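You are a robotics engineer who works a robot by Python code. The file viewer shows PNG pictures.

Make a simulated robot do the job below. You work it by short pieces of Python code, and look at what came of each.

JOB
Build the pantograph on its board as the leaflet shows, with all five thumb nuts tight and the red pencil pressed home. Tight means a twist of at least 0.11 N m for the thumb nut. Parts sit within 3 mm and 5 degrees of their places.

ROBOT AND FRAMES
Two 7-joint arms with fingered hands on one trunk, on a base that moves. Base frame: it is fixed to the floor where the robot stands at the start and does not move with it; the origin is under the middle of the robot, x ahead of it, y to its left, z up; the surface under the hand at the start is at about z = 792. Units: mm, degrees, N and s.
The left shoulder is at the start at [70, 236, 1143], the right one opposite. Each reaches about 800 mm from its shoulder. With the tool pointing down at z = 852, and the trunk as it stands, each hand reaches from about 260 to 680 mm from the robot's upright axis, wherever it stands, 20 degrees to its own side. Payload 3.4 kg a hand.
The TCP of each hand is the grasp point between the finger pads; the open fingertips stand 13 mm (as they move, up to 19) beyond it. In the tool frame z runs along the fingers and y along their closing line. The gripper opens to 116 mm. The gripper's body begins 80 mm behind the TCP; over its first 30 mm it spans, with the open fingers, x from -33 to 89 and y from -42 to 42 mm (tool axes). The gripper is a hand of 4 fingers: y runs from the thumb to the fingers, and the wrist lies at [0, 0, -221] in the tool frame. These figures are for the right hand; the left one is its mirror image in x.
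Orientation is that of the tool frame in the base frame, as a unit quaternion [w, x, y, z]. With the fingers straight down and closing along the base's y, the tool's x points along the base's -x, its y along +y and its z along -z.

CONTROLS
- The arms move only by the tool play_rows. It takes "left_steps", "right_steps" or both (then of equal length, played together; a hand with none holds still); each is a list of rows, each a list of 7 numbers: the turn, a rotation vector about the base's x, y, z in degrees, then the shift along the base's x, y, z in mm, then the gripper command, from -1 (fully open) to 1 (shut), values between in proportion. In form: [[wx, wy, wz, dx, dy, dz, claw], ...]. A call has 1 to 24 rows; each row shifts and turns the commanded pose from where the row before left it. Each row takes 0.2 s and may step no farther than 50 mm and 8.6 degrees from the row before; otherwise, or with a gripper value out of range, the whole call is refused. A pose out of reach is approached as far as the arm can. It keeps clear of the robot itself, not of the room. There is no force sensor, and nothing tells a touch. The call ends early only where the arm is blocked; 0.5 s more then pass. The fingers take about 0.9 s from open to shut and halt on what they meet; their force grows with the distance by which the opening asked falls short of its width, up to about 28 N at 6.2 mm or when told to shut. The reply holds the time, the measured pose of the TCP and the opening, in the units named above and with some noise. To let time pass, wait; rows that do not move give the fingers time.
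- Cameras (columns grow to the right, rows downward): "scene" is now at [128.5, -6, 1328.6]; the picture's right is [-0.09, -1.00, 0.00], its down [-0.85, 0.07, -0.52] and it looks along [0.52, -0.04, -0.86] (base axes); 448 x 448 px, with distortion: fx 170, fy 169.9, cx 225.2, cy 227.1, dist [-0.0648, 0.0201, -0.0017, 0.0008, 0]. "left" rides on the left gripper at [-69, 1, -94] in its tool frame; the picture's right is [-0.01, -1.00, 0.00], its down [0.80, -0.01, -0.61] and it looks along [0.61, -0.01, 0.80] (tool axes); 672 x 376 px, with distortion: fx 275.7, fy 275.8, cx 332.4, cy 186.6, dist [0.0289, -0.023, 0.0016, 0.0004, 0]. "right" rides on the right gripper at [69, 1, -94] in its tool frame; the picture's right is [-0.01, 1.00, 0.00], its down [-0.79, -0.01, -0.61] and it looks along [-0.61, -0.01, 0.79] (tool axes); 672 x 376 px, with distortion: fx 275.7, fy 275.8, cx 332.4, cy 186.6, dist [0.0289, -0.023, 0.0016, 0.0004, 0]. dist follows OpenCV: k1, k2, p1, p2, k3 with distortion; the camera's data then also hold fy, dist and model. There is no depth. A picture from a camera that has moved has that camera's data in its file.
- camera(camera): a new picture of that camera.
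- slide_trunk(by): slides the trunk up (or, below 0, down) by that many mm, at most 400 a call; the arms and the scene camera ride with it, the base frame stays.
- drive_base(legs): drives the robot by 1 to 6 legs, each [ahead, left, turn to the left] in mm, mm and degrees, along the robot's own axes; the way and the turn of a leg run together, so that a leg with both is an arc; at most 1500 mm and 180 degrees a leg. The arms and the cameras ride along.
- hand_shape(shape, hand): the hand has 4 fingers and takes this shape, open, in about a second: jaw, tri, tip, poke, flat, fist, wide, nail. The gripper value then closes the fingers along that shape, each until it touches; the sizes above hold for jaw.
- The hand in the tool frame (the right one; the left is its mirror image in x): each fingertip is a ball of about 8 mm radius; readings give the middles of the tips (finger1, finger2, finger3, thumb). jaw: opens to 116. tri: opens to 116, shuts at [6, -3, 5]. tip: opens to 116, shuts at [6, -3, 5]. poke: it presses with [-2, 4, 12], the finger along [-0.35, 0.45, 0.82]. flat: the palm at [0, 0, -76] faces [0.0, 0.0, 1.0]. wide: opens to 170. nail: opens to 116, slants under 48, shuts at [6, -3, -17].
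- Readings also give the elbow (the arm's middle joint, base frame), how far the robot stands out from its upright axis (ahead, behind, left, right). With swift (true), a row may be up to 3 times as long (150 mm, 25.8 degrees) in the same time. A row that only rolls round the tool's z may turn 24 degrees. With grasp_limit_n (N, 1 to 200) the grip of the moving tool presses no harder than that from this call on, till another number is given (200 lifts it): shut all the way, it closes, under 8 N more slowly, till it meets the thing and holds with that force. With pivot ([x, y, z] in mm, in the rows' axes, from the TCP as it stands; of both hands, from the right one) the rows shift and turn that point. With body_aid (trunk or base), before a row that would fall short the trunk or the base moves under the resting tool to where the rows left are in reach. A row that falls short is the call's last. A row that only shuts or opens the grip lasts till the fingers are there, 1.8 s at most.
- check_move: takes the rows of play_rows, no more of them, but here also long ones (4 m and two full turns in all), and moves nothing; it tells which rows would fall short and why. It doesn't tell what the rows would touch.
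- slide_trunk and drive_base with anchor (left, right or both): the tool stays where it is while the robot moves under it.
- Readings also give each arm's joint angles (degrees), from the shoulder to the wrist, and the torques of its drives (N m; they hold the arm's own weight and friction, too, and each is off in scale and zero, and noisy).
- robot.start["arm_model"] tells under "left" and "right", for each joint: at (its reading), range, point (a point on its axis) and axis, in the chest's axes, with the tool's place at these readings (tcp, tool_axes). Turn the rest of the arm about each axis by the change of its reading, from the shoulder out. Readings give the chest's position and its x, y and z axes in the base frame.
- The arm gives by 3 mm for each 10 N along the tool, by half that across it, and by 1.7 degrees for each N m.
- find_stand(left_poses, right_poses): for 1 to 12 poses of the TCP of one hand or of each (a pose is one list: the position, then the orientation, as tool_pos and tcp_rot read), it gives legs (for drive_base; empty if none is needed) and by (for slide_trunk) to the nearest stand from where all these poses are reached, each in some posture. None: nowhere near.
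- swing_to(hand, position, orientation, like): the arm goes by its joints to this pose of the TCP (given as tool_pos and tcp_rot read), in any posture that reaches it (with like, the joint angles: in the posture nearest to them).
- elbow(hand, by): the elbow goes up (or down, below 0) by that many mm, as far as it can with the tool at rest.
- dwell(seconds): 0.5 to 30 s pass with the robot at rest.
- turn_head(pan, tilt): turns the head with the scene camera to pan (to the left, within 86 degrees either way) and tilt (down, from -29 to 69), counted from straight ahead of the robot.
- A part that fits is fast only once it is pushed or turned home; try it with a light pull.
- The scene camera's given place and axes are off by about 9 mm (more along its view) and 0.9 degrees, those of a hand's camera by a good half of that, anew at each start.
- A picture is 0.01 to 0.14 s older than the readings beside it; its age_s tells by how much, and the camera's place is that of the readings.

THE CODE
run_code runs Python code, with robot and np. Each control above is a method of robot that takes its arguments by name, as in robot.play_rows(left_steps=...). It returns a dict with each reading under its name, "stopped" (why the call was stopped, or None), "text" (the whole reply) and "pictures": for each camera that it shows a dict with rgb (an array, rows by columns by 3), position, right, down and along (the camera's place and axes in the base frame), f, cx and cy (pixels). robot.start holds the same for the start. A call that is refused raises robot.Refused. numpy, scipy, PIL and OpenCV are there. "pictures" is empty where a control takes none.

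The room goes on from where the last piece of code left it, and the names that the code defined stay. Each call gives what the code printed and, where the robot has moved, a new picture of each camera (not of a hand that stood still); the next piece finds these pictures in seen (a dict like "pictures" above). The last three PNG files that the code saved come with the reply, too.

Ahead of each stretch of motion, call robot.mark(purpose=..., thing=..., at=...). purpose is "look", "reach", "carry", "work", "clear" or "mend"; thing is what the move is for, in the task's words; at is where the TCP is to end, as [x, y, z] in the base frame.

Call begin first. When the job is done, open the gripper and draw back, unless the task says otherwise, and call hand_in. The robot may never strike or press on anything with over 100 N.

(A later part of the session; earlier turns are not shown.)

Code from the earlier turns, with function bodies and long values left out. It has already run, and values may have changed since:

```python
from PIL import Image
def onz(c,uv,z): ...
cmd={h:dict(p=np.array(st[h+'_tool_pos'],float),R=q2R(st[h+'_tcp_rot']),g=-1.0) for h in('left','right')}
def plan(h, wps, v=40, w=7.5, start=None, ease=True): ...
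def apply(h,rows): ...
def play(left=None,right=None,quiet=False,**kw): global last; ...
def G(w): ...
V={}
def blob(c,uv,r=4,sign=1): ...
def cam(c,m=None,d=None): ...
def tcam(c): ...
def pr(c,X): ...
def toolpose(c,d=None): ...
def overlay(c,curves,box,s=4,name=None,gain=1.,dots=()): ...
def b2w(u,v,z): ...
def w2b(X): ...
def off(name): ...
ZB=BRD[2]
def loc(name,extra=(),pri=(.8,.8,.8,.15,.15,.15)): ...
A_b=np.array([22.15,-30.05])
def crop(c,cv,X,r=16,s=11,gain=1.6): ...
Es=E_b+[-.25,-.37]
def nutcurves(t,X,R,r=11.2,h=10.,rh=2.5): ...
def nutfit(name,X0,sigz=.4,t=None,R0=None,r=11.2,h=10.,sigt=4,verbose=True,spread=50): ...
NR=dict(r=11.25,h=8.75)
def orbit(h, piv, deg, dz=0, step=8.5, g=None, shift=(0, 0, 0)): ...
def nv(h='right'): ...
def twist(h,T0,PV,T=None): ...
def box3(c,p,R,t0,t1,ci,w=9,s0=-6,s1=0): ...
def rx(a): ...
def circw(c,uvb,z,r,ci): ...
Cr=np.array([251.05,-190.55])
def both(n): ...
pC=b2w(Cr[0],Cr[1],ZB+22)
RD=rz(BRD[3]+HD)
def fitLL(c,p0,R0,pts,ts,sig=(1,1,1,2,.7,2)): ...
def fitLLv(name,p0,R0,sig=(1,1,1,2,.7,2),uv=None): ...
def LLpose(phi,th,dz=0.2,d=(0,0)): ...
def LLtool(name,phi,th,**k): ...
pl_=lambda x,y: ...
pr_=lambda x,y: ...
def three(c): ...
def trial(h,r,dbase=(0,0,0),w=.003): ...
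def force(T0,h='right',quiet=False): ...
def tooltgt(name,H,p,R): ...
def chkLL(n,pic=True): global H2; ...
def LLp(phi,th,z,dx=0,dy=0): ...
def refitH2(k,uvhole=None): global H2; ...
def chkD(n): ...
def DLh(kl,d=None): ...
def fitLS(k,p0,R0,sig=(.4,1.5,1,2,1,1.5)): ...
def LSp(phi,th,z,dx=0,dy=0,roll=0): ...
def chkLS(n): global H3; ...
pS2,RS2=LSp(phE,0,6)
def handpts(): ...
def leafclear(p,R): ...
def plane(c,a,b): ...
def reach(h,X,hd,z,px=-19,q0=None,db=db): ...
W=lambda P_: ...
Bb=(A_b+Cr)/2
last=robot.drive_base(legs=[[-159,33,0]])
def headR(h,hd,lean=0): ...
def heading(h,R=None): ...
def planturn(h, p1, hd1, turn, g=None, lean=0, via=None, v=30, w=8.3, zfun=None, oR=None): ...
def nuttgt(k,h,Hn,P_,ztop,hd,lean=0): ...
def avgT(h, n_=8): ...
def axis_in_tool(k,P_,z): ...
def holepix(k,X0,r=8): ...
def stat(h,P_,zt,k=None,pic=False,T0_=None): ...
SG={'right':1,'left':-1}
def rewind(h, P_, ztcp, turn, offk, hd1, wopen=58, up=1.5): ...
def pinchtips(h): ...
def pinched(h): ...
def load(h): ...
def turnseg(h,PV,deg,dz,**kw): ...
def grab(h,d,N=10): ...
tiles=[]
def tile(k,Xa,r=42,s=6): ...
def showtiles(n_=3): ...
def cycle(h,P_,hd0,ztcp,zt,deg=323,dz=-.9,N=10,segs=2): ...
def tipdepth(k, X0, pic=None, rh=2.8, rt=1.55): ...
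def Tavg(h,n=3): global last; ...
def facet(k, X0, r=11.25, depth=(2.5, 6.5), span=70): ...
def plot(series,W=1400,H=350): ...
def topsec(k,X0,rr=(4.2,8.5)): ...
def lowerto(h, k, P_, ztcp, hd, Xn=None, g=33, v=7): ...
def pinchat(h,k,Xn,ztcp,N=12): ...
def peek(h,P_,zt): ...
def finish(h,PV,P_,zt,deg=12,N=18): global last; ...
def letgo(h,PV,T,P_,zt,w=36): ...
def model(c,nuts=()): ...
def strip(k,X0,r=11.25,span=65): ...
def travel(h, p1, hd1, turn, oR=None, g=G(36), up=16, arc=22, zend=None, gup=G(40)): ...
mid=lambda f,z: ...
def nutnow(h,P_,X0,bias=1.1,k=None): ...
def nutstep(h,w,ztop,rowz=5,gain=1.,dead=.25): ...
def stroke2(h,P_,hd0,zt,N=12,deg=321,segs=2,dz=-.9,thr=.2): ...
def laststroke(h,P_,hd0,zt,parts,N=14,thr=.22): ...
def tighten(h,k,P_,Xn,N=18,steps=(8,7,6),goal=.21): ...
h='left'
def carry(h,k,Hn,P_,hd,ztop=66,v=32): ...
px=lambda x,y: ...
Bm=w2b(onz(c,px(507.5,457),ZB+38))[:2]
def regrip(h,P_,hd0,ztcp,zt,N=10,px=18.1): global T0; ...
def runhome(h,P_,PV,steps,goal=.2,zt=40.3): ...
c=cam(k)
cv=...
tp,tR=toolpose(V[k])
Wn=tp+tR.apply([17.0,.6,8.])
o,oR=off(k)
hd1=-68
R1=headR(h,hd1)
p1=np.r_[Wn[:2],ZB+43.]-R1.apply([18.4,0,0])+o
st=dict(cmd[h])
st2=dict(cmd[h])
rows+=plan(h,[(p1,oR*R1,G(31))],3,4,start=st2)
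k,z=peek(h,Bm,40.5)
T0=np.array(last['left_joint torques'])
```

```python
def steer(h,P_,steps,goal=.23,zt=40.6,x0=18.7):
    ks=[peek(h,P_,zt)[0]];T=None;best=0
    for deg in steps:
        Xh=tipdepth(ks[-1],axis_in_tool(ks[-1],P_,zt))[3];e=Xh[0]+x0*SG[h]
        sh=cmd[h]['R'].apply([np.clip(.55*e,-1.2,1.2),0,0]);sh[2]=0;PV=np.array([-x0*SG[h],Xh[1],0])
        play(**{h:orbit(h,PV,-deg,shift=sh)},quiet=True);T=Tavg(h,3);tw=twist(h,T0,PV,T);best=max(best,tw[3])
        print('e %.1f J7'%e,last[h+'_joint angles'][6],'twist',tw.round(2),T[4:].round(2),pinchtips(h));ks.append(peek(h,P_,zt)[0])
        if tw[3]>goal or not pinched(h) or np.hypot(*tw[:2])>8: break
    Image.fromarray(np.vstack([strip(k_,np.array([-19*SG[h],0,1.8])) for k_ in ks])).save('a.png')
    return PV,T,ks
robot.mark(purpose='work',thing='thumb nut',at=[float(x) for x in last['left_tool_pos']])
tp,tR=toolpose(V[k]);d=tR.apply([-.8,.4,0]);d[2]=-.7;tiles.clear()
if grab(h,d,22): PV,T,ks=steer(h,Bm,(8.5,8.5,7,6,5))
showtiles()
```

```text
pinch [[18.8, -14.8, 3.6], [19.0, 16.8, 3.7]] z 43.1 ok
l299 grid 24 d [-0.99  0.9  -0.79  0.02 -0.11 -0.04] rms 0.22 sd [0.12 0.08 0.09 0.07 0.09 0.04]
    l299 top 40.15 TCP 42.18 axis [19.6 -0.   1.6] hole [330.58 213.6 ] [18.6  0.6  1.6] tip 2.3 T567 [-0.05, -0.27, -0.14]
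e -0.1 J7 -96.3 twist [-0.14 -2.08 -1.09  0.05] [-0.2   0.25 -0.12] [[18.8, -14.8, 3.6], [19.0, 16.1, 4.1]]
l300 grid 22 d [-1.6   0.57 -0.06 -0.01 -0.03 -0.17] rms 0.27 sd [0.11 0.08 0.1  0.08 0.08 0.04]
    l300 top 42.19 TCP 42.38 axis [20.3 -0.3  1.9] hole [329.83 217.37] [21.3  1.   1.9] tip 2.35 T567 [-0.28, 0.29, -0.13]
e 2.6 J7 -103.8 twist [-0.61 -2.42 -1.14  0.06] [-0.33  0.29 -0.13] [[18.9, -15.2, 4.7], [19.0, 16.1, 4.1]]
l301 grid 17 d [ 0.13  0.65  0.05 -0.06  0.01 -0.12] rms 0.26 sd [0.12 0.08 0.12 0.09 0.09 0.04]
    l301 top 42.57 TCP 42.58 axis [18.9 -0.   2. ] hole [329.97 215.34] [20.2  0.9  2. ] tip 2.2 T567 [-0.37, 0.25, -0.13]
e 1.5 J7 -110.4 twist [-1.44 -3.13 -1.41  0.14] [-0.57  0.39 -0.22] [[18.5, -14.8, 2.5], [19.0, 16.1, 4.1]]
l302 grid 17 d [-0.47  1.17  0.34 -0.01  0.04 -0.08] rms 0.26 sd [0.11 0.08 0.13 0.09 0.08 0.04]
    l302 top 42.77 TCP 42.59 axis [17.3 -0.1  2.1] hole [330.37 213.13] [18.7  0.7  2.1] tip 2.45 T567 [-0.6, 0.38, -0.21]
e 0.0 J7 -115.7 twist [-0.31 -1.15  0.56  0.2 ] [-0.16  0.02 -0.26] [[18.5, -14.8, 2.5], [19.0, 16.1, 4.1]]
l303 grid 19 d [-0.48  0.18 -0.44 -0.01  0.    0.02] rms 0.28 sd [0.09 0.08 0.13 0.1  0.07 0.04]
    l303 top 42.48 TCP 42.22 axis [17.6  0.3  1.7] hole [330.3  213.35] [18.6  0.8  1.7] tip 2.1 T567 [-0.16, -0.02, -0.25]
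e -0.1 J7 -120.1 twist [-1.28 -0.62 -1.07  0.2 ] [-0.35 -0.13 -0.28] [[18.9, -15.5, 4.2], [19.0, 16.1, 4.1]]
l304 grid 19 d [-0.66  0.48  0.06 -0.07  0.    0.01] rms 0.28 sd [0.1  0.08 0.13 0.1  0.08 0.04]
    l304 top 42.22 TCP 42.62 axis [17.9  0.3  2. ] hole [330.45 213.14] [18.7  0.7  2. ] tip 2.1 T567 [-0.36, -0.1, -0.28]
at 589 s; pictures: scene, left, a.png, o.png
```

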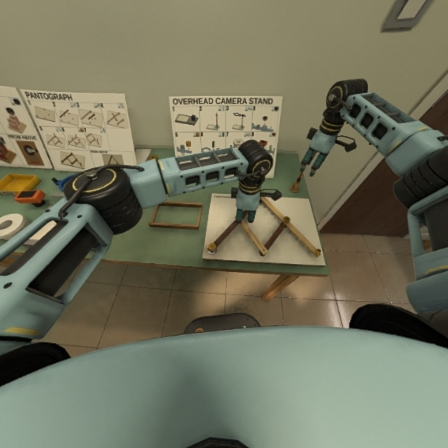

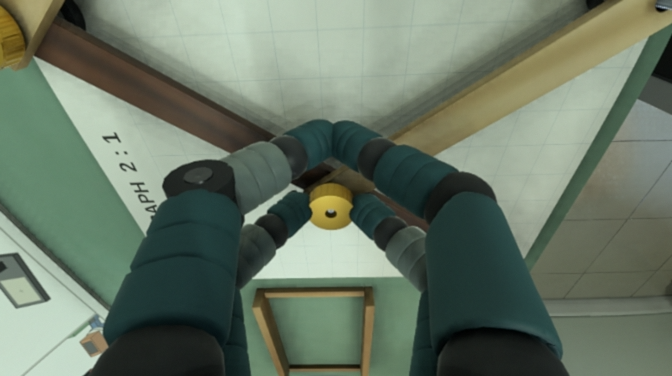

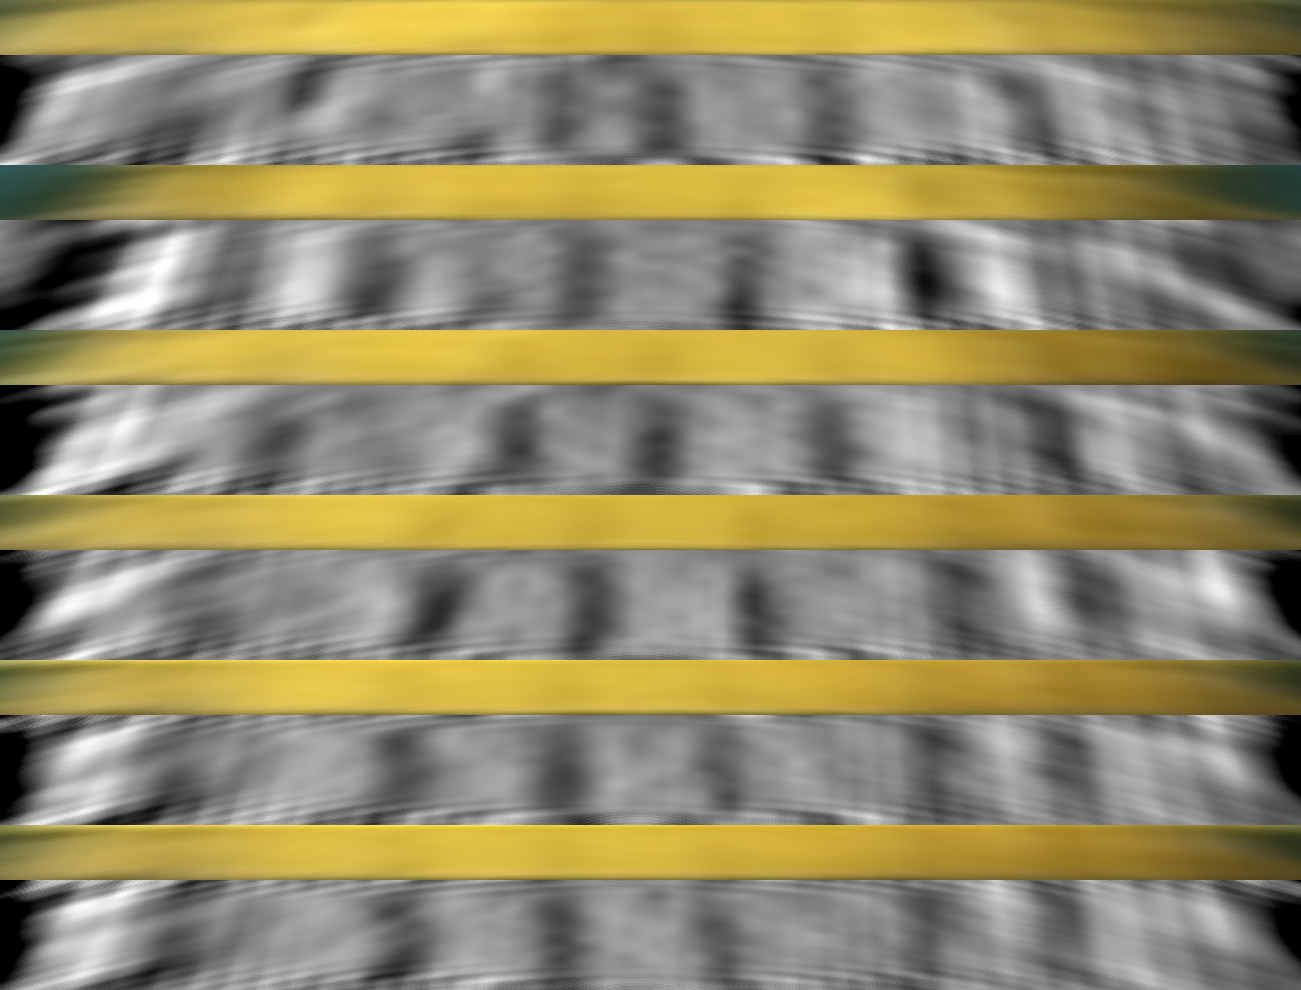

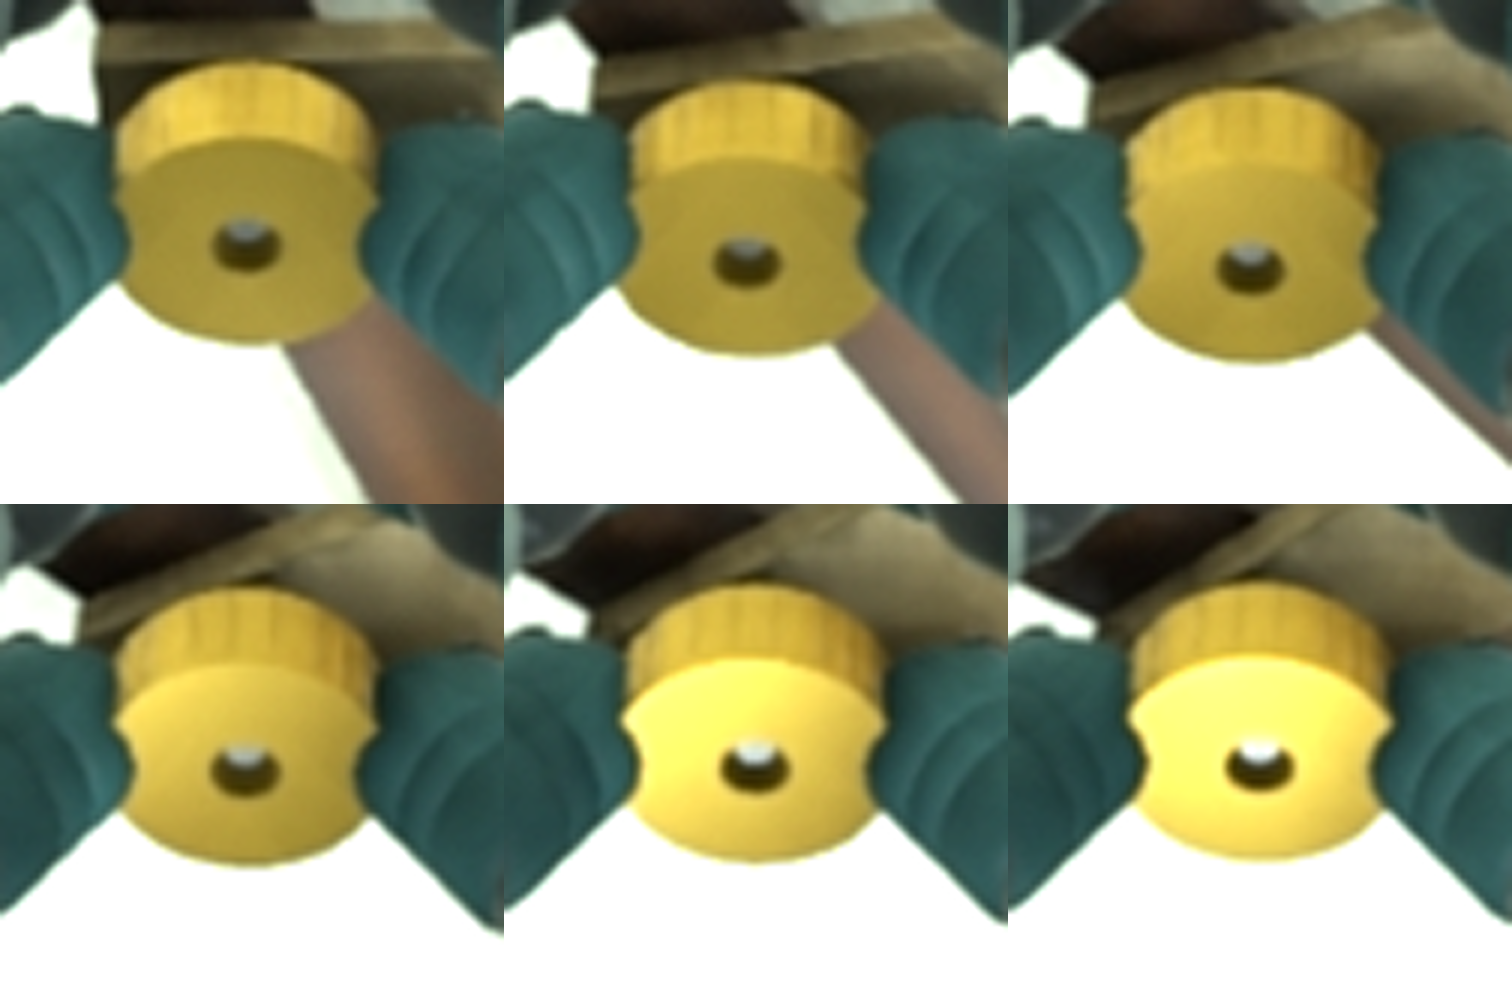

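```python
play(left=orbit(h,PV,-5),quiet=True);T=Tavg(h,3);print(twist(h,T0,PV,T).round(2),T.round(2),pinchtips(h));k2,_=peek(h,Bm,40.6)
k,z=letgo(h,PV,T,Bm,40.5,w=34);kB=k
Image.fromarray(np.vstack([strip(k_,np.array([19,0,1.8])) for k_ in [ks[-1],k2,k]])).save('a.png');tiles.clear();print(heading(h),last['left_joint angles'])
c=cam('l258');print('N1',onz(c,blob(c,(492,47),6),791.1),'plate edge',onz(c,(561,152),780.5),onz(c,(640,2),780.5),'rack',onz(c,(228,38),800))
```

```text
[-1.5  -1.04 -1.58  0.26] [11.44 -0.39  5.89  0.51 -0.45 -0.04 -0.34] [[18.9, -15.5, 4.2], [19.0, 16.1, 4.1]]
l305 grid 19 d [-0.05  0.56 -0.24 -0.01 -0.03  0.03] rms 0.25 sd [0.11 0.08 0.14 0.09 0.09 0.04]
    l305 top 42.19 TCP 42.69 axis [17.5  0.2  2.1] hole [330.42 212.32] [18.3  0.7  2.1] tip 2.1 T567 [-0.45, -0.11, -0.33]
  free [10.78 -0.76  5.76  0.76  0.04 -0.14 -0.07] twist [-1.77 -0.91 -0.89  0.25]
l306 grid 22 d [-0.3   1.16 -0.15  0.04  0.02  0.06] rms 0.28 sd [0.11 0.08 0.13 0.09 0.08 0.04]
    l306 top 41.42 TCP 42.96 axis [17.3 -0.1  2.5] hole [332.29 210.37] [17.4 -0.1  2.5] tip 2.05 T567 [0.04, -0.13, -0.07]
-107.55081556707356 [82.5, -8.0, -92.0, 64.6, -96.4, 85.9, -125.1]
N1 [462.4  272.78 791.1 ] plate edge [525.21 320.3  780.5 ] [457.82 333.52 780.5 ] rack [438.13 175.77 800.  ]
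at 595 s; pictures: scene, left, a.png
```

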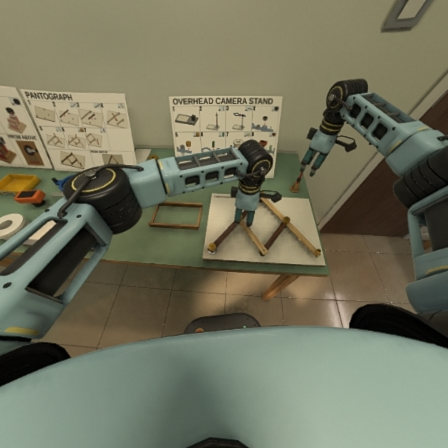

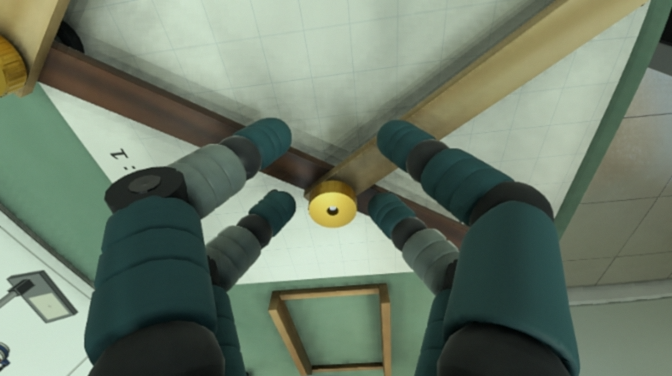

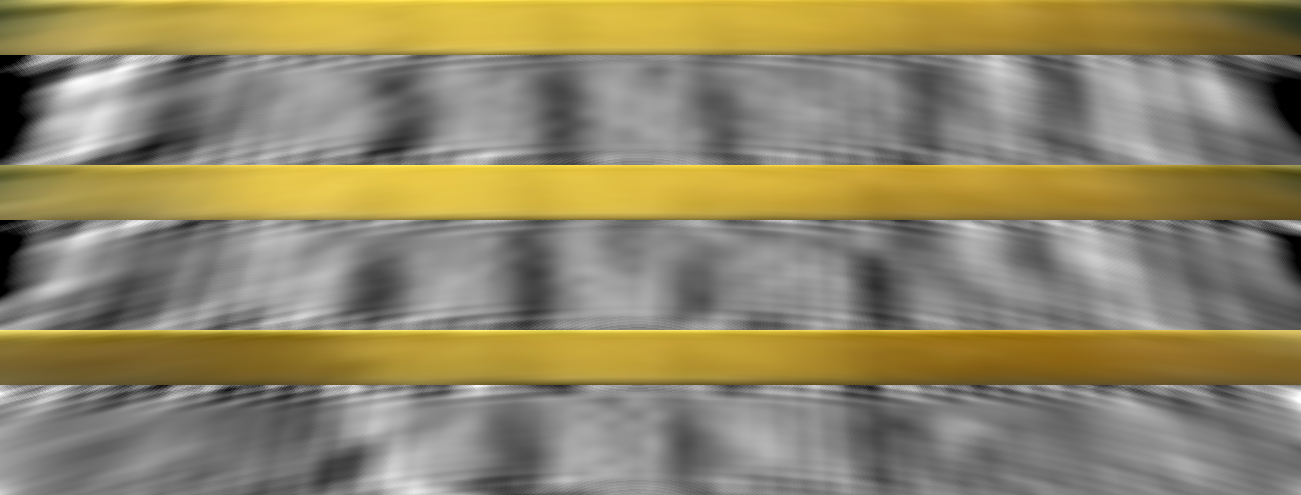

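```python
N1=np.array([462.2,272.8,791.1]);o,oR=off('l258');R1=headR(h,165);p1=np.r_[N1[:2],817]-R1.apply([18.8,0,0])+o
turn=(165-heading(h))%360;print(turn,p1)
rows=travel(h,p1,165,turn,oR,zend=p1[2]+28,arc=24,gup=G(36))
robot.mark(purpose='reach',thing='thumb nut',at=[float(x) for x in p1-o])
play(left=rows)
k=nv(h);tp,tR=toolpose(V[k]);Xg=tR.inv().apply(N1-tp);print(tp,Xg)
H=nutfit(k,Xg,sigz=5,**NR)
Image.fromarray(crop(tcam(k),[(c_,i) for i,c_ in enumerate(nutcurves(tcam(k),*H,**NR))],H[0],r=50,s=9,gain=1.3)).save('b.png')
```

```text
272.5508155670735 [441.47 277.12 815.2 ]
left t 603.4 pos [441.9 278.3 818.7] err [0.43 1.18 3.5 ] rerr [ 0.07  0.6  -0.15] w 36.3 J [ 71.9  63.2 -80.   94.9 -98.6  84.7 106.4] T [9.2, 1.79, 6.74, 0.99, -0.03, 0.0, -0.03] stop None
[441.6  278.39 818.79] [21.5   0.12 27.57]
l307 nut [19.5   1.11 26.86] tilt [0.33 0.23] n 17 17 17 rms 0.18 mean -0.0
at 603 s; pictures: scene, left, b.png
```

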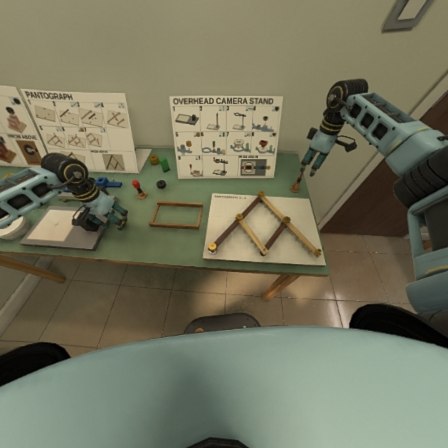

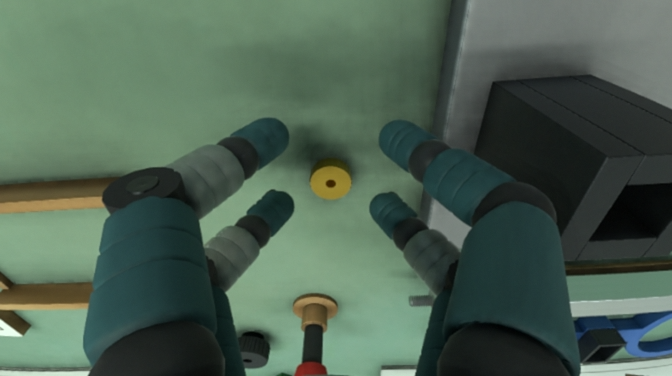

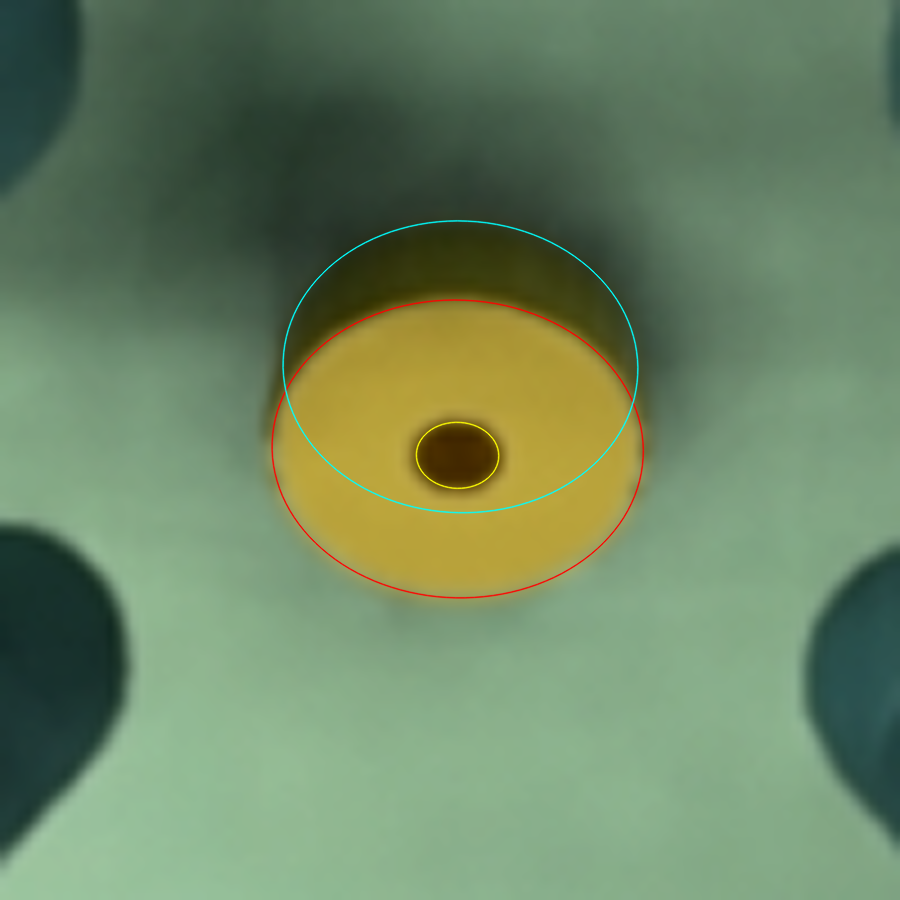

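```python
d=tR.apply([1.0,1.1,0])
robot.mark(purpose='reach',thing='thumb nut',at=[442.5,277,794.2])
play(left=[[0,0,0,d[0],d[1],-10,G(35)],[0,0,0,0,0,-9,G(33)],[0,0,0,0,0,-5.2,G(32)]])
k=nv(h);H=nutfit(k,[19,0,3],sigz=5,**NR);print(last['left_fingertips'])
Image.fromarray(crop(tcam(k),[(c_,i) for i,c_ in enumerate(nutcurves(tcam(k),*H,**NR))],H[0],r=50,s=9,gain=1.3)).save('b.png')
```

```text
left t 604.4 pos [442.6 277.1 795.5] err [0.44 1.3  4.5 ] rerr [-0.05  0.62 -0.17] w 30.8 J [ 69.7  61.9 -80.9  93.1 -99.9  81.8 106.1] T [8.58, 2.17, 6.42, 0.88, -0.09, -0.16, -0.04] stop None
l308 nut [18.95  0.29  4.69] tilt [ 0.22 -0.39] n 17 17 17 rms 0.38 mean -0.02
[[-19.8, 22.9, 4.0], [18.8, 23.3, 4.8], [19.0, -21.9, 4.0], [-18.6, -23.4, 5.3]]
at 604 s; pictures: scene, left, b.png
```

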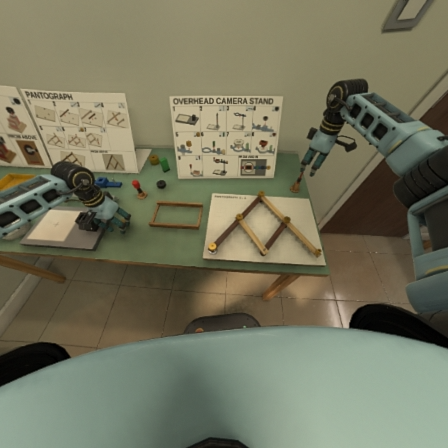

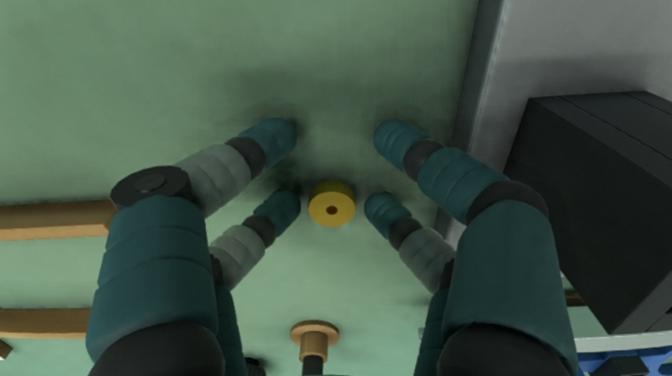

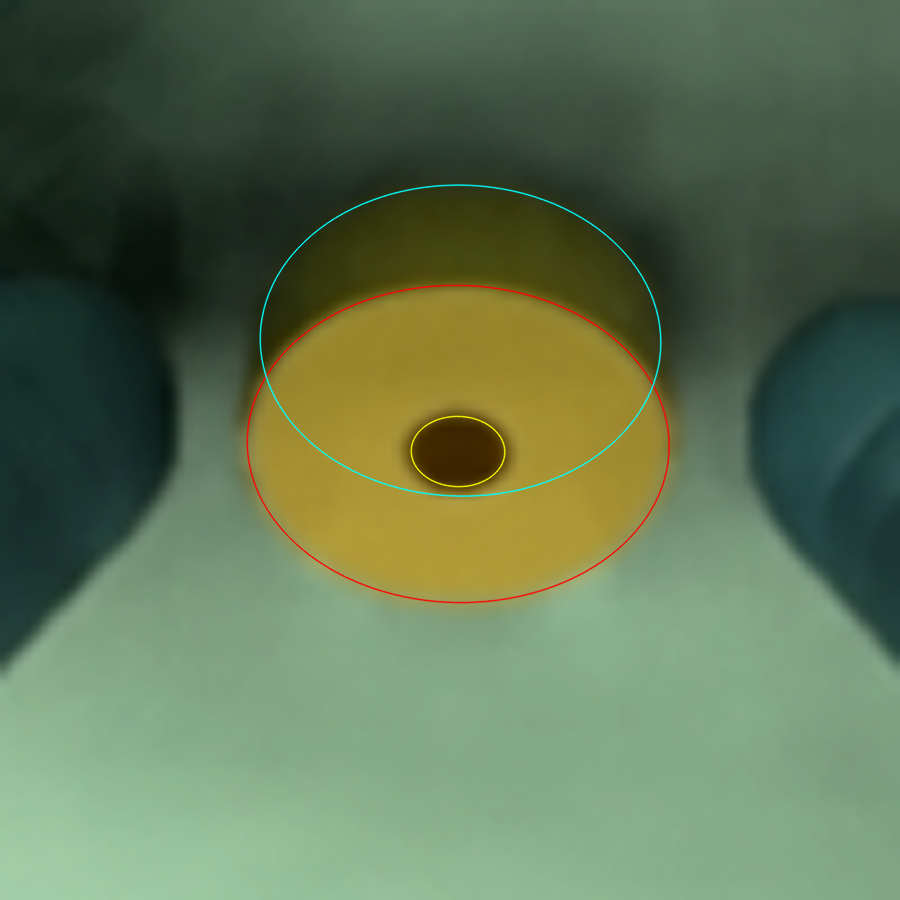

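```python
ok=grab(h,np.array([0,0,-1.5]),10)
k=nv(h);H=nutfit(k,[19,0.3,3],sigz=5,**NR);print(last['left_joint torques'])
if H[0][2]<3.7:
    robot.mark(purpose='carry',thing='thumb nut',at=[442,277,813])
    play(left=[[0,0,0,0,0,z_,1] for z_ in(1,1,2,5,10)])
    k=nv(h);H=nutfit(k,H[0],sigz=5,**NR);print(pinchtips(h))
Image.fromarray(crop(tcam(k),[(c_,i) for i,c_ in enumerate(nutcurves(tcam(k),*H,**NR))],H[0],r=50,s=9,gain=1.3)).save('b.png')
```

```text
pinch [[19.5, -18.7, 4.3], [19.2, 18.3, 4.6]] z 2.4 ok
l309 nut [18.44 -0.35  3.13] tilt [ 0.04 -0.24] n 17 17 17 rms 0.1 mean -0.0
[8.18, 2.74, 5.73, 0.78, -0.18, -0.09, -0.04]
left t 607.1 pos [442.5 277.8 813.1] err [0.34 2.   4.6 ] rerr [ 0.05  0.49 -0.04] w 3.2 J [ 71.   62.6 -79.9  94.4 -99.2  84.  106.5] T [9.34, 1.68, 6.93, 0.8, 0.1, -0.01, -0.09] stop None
l310 nut [18.3  -0.27  2.51] tilt [0.61 0.23] n 17 17 17 rms 0.14 mean 0.0
[[18.8, -17.5, 3.5], [18.7, 16.3, 4.4]]
at 607 s; pictures: scene, left, b.png
```

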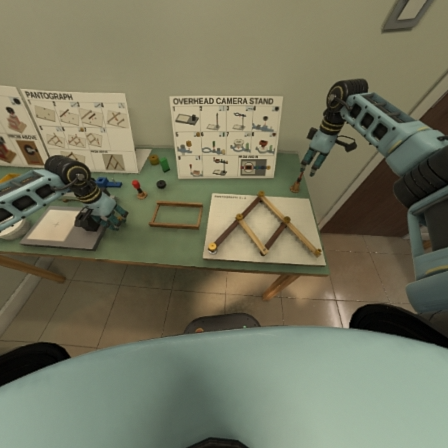

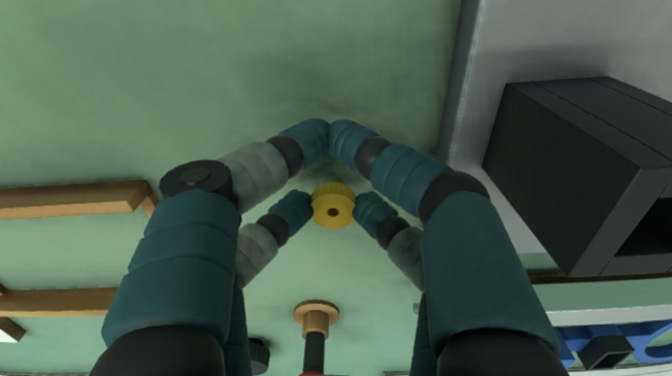

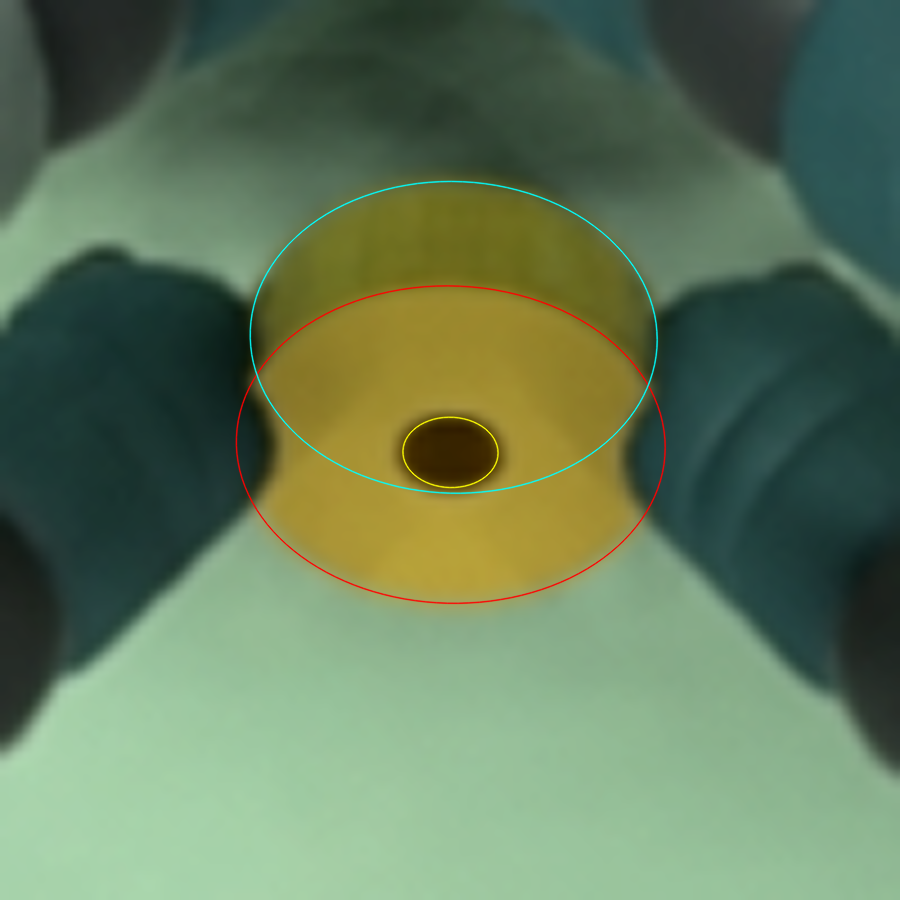

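```python
Hn=(H[0]+[.4,0,.4],H[1])
def chkstroke(hd,ztop=42):
    p1,R1,_=nuttgt(k,h,Hn,Es,ztop,hd);st=dict(cmd[h]);p0=st['p']
    rows=plan(h,[(p0+[0,0,50],None,None),(p1+[0,0,30],R1,None),(p1,None,None)],400,60)
    cmd[h]=dict(p=p1,R=R1,g=1.);rows+=orbit(h,np.array([18.7,0,0]),-321,step=21);cmd[h]=st
    r=robot.check_move(left_steps=rows);print(hd,len(rows),r['text'][:700]);return r
for hd in(150,158): r=chkstroke(hd)
print(last['robot x, y, heading'],last['chest position'])
```

```text
150 20 every row is in reach
left fingertips at the last pose, as now bent (base frame): [[253.0, -226.0, 832.0], [292.0, -229.0, 831.0], [287.0, -196.0, 832.0], [252.0, -215.0, 832.0]]
158 20 every row is in reach
left fingertips at the last pose, as now bent (base frame): [[255.0, -231.0, 832.0], [294.0, -228.0, 831.0], [284.0, -197.0, 832.0], [252.0, -220.0, 832.0]]
[-46.4, -57.4, 0.1] [-41.9, -57.0, 1117.1]
at 607 s; pictures: scene
```

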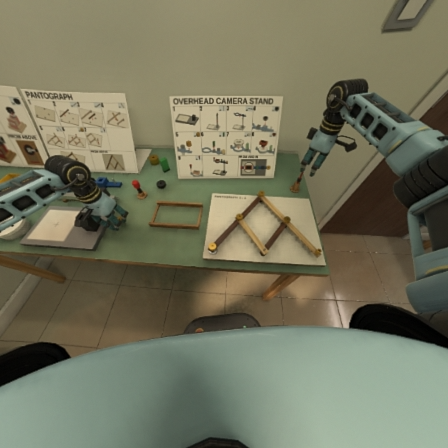

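```python
carry(h,k,Hn,Es,156,v=36)
k=nv(h);loc(k);H=nutfit(k,H[0],sigz=5,**NR)
c=cam(k);cv=[circw(c,Es,ZB+z_,2.5,1) for z_ in(28,38)]
Image.fromarray(crop(c,cv,b2w(Es[0],Es[1],ZB+42),r=50,s=10,gain=1.1)).save('b.png')
```

```text
18 every row is in reach
left fingertips at the last pose, as now bent (base frame): [[252.0, -204.0, 856.0], [283.0, -228.0, 855.0], [297.0, -198.0, 856.0], [257.0, -194.0, 856.0]]
left t 612.1 pos [ 273.8 -205.7  860. ] err [2.35 0.76 4.04] rerr [0.25 0.67 0.  ] w 3.2 J [  77.5  -10.9  -87.    87.5 -102.6   94.7  163.4] T [8.26, -0.95, 6.41, 1.36, -0.01, -0.15, -0.05] stop None
l311 grid 21 d [ 0.18  0.45  0.34  0.02 -0.04 -0.07] rms 0.2 sd [0.14 0.19 0.2  0.07 0.08 0.04]
l311 nut [18.21 -0.18  2.25] tilt [-0.44  0.85] n 17 16 17 rms 0.47 mean -0.07
at 612 s; pictures: scene, left, b.png
```

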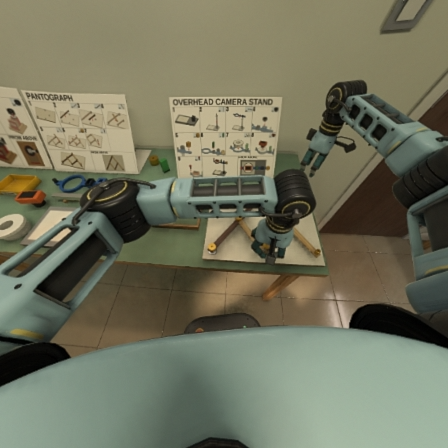

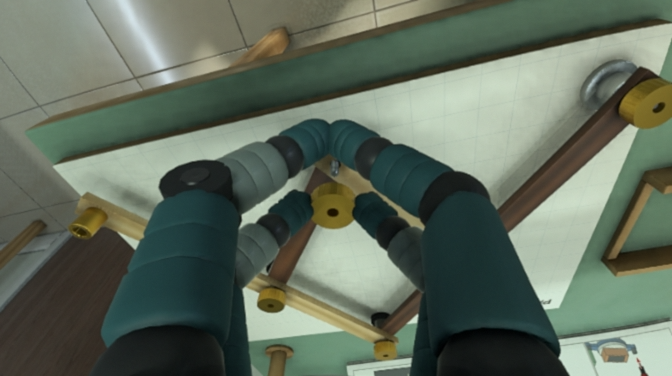

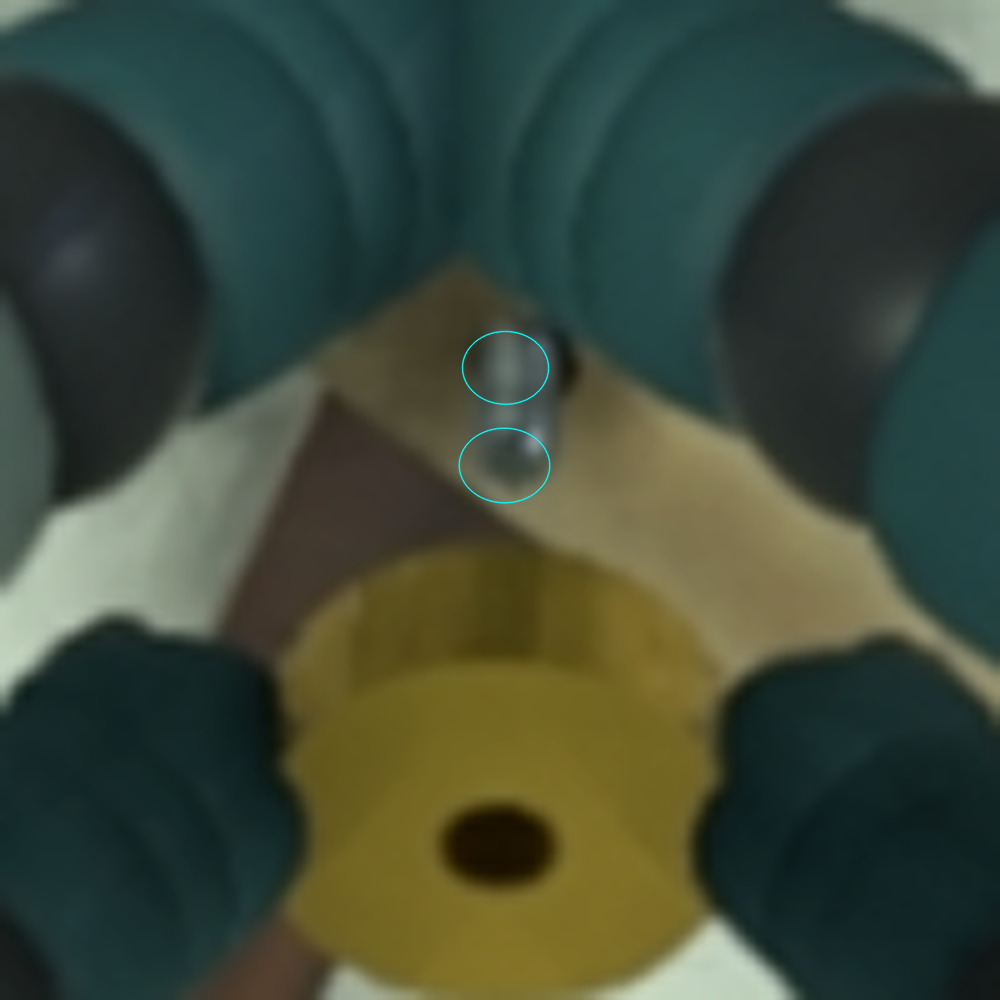

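```python
u0,v0=np.round(pr(c,b2w(Es[0],Es[1],ZB+42))[0]).astype(int)
Em=w2b(onz(c,px(514,461),ZB+38))[:2];print(Em-Es)
tiles.clear()
k,X,w=nutnow(h,Em,H[0],bias=.7,k=k)
nutstep(h,w,53,gain=.65)
k,X,w=nutnow(h,Em,X,bias=.7);showtiles()
```

```text
[-0.16  0.61]
l311 grid 21 d [ 0.18  0.45  0.34  0.02 -0.04 -0.07] rms 0.2 sd [0.14 0.19 0.2  0.07 0.08 0.04]
   l311 nut in tool [18.98 -0.2   3.1 ] top vs stud [ 2.57 -1.3  66.18] lean [ 0.9 -0.4] TCP 69.32 T [8.26, -0.95, 6.41, 1.36, -0.01, -0.15, -0.05] [[18.8, -17.5, 3.5], [18.7, 16.3, 4.4]]
l312 grid 19 d [-0.35  0.39 -0.36 -0.04 -0.03 -0.12] rms 0.19 sd [0.17 0.19 0.28 0.08 0.09 0.05]
   l312 nut in tool [18.66 -0.2   2.73] top vs stud [ 0.14 -0.02 53.51] lean [ 1.  -0.2] TCP 56.28 T [8.28, -1.04, 6.26, 1.39, -0.03, -0.16, -0.01] [[18.8, -17.5, 3.5], [18.7, 16.3, 4.4]]
at 613 s; pictures: scene, left, o.png
```

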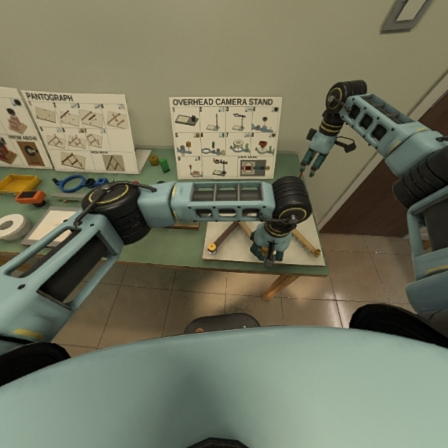

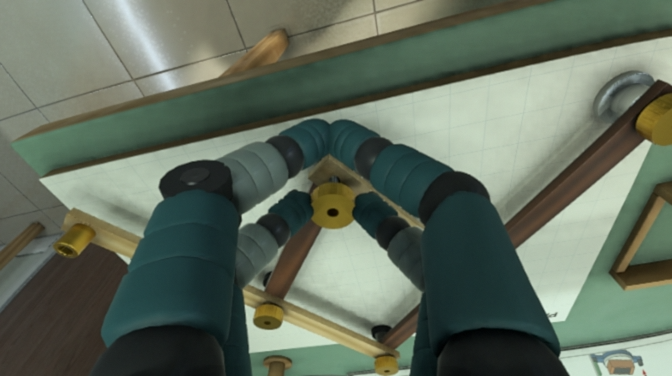

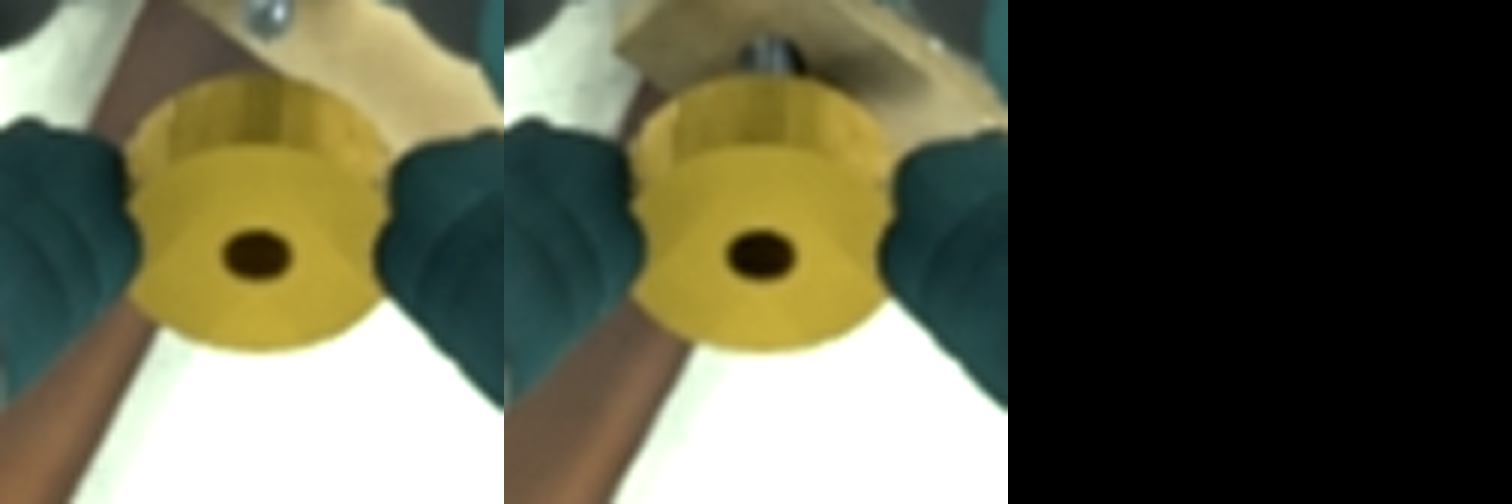

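```python
T0=np.array(last[h+'_joint torques']);Xp=X.copy()
for zt_ in(48.5,44.8,41.8):
    kfree=k
    nutstep(h,w,zt_,rowz=1.7,gain=.5,dead=.6)
    k,X,w=nutnow(h,Em,X,bias=.7);f=load(h);print('    F',f[:3].round(1))
    if X[2]<Xp[2]-1 or w[2]>zt_+2 or abs(f[2])>5 or np.hypot(*w[:2])>1.5: break
showtiles();print(last['left_joint angles'])
```

```text
l313 grid 22 d [-0.03  0.58 -0.32 -0.08  0.04 -0.09] rms 0.18 sd [0.15 0.17 0.25 0.06 0.08 0.05]
   l313 nut in tool [18.5  -0.22  2.56] top vs stud [ 0.03  0.65 48.12] lean [ 1.  -0.3] TCP 50.70 T [8.19, -1.15, 6.48, 1.27, -0.01, -0.18, -0.06] [[18.8, -17.5, 3.5], [18.7, 16.3, 4.4]]
    F [-0.6  0.9 -0.3]
l314 grid 23 d [ 0.25  0.92 -0.07 -0.01 -0.02 -0.11] rms 0.18 sd [0.15 0.16 0.23 0.06 0.08 0.05]
   l314 nut in tool [18.42 -0.19  2.49] top vs stud [-0.79 -0.15 44.94] lean [ 0.4 -0.3] TCP 47.47 T [8.34, -1.77, 6.25, 1.07, 0.02, -0.15, -0.06] [[18.8, -17.5, 3.5], [18.7, 16.3, 4.4]]
    F [-0.9  3.9  0.1]
l315 grid 22 d [ 0.31  1.07  0.63 -0.06 -0.07 -0.09] rms 0.2 sd [0.15 0.16 0.24 0.06 0.08 0.05]
   l315 nut in tool [18.35 -0.28  2.1 ] top vs stud [ 0.17  0.13 43.04] lean [0.8 0.3] TCP 45.17 T [8.06, -0.86, 5.74, 1.1, -0.16, -0.2, -0.05] [[18.8, -17.5, 3.5], [18.7, 16.3, 4.4]]
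    F [-0.7  0.7  1.8]
[75.5, -10.5, -89.6, 87.3, -104.4, 92.3, 163.3]
at 615 s; pictures: scene, left, o.png
```

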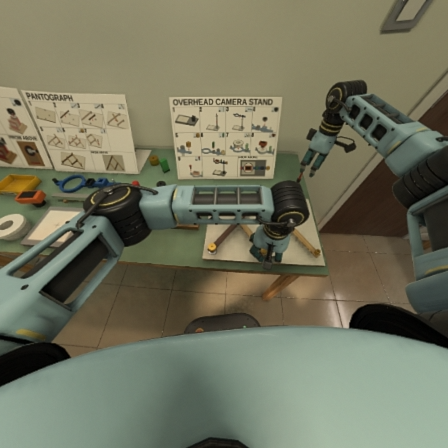

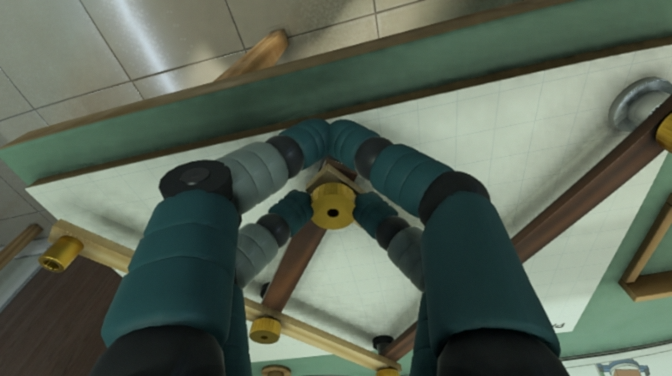

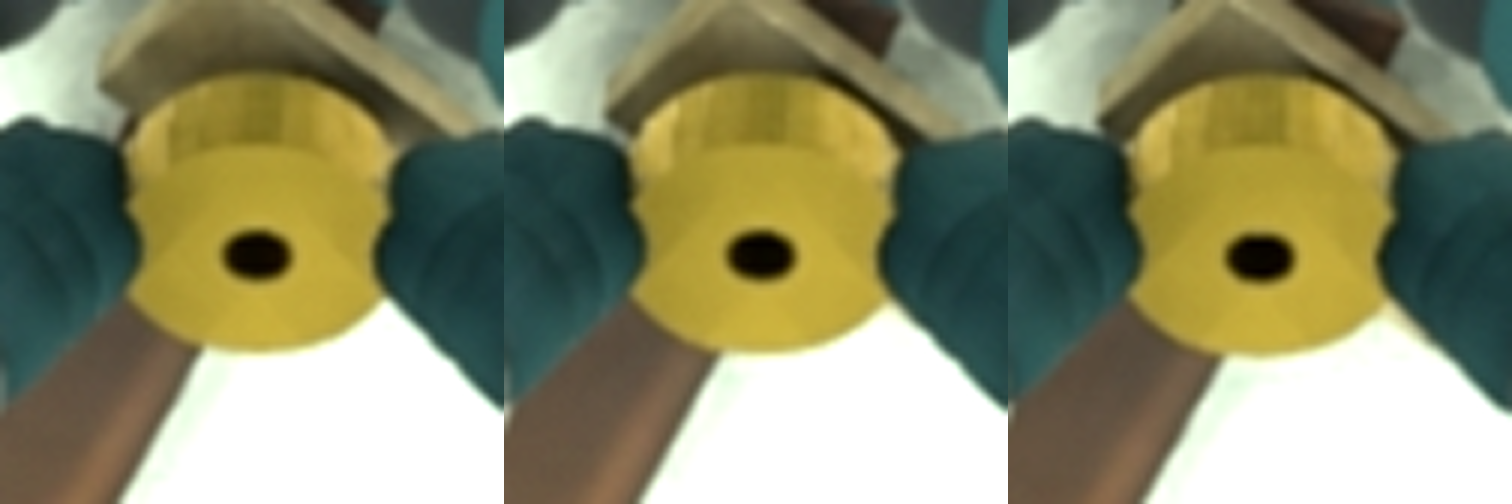

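```python
robot.mark(purpose='work',thing='thumb nut',at=[float(x) for x in last['left_tool_pos']])
PV=np.array([18.5,X[1],0.]);zt_=42.7
for dz_ in(-.7,-.35,-.35):
    ok=turnseg(h,PV,109,dz_);zt_-=.24;k,z=peek(h,Em,zt_)
    if not ok: break
showtiles()
```

```text
seg hd 47 J7 50 z 43.2 Fz 2.9 dT567 [ 0.19  0.01 -0.09] [[18.8, -17.5, 3.5], [18.9, 16.2, 4.7]] ok
l316 grid 21 d [ 0.24  0.12  0.58  0.02 -0.03 -0.05] rms 0.33 sd [0.12 0.1  0.22 0.07 0.12 0.04]
    l316 top 43.71 TCP 44.03 axis [17.9 -0.2  1.7] hole [333.27 214.26] [19.1 -0.6  1.7] tip 4.6 T567 [0.16, -0.15, -0.1]
  seg hd -62 J7 -60 z 43.8 Fz 1.8 dT567 [ 0.46  0.12 -0.07] [[18.8, -17.5, 3.5], [18.8, 15.8, 3.8]] ok
l317 grid 16 d [ 0.36  0.65 -0.23 -0.08  0.05  0.09] rms 0.32 sd [0.13 0.11 0.21 0.09 0.12 0.04]
    l317 top 42.28 TCP 44.01 axis [18.7 -0.1  1.9] hole [333.49 213.29] [18.7 -0.7  1.9] tip 4.25 T567 [0.43, -0.04, -0.08]
  seg hd -171 J7 -162 z 44.2 Fz 0.5 dT567 [ 0.33  0.19 -0.08] [[18.8, -17.5, 3.5], [19.1, 16.7, 3.8]] ok
l318 grid 27 d [ 0.35  1.23 -0.46 -0.04  0.06 -0.08] rms 0.17 sd [0.12 0.14 0.19 0.05 0.07 0.04]
    l318 top 41.90 TCP 43.62 axis [19.2 -0.3  1.7] hole [333.36 214.02] [19.  -0.7  1.7] tip 4.1 T567 [0.3, 0.03, -0.09]
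at 625 s; pictures: scene, left, o.png
```

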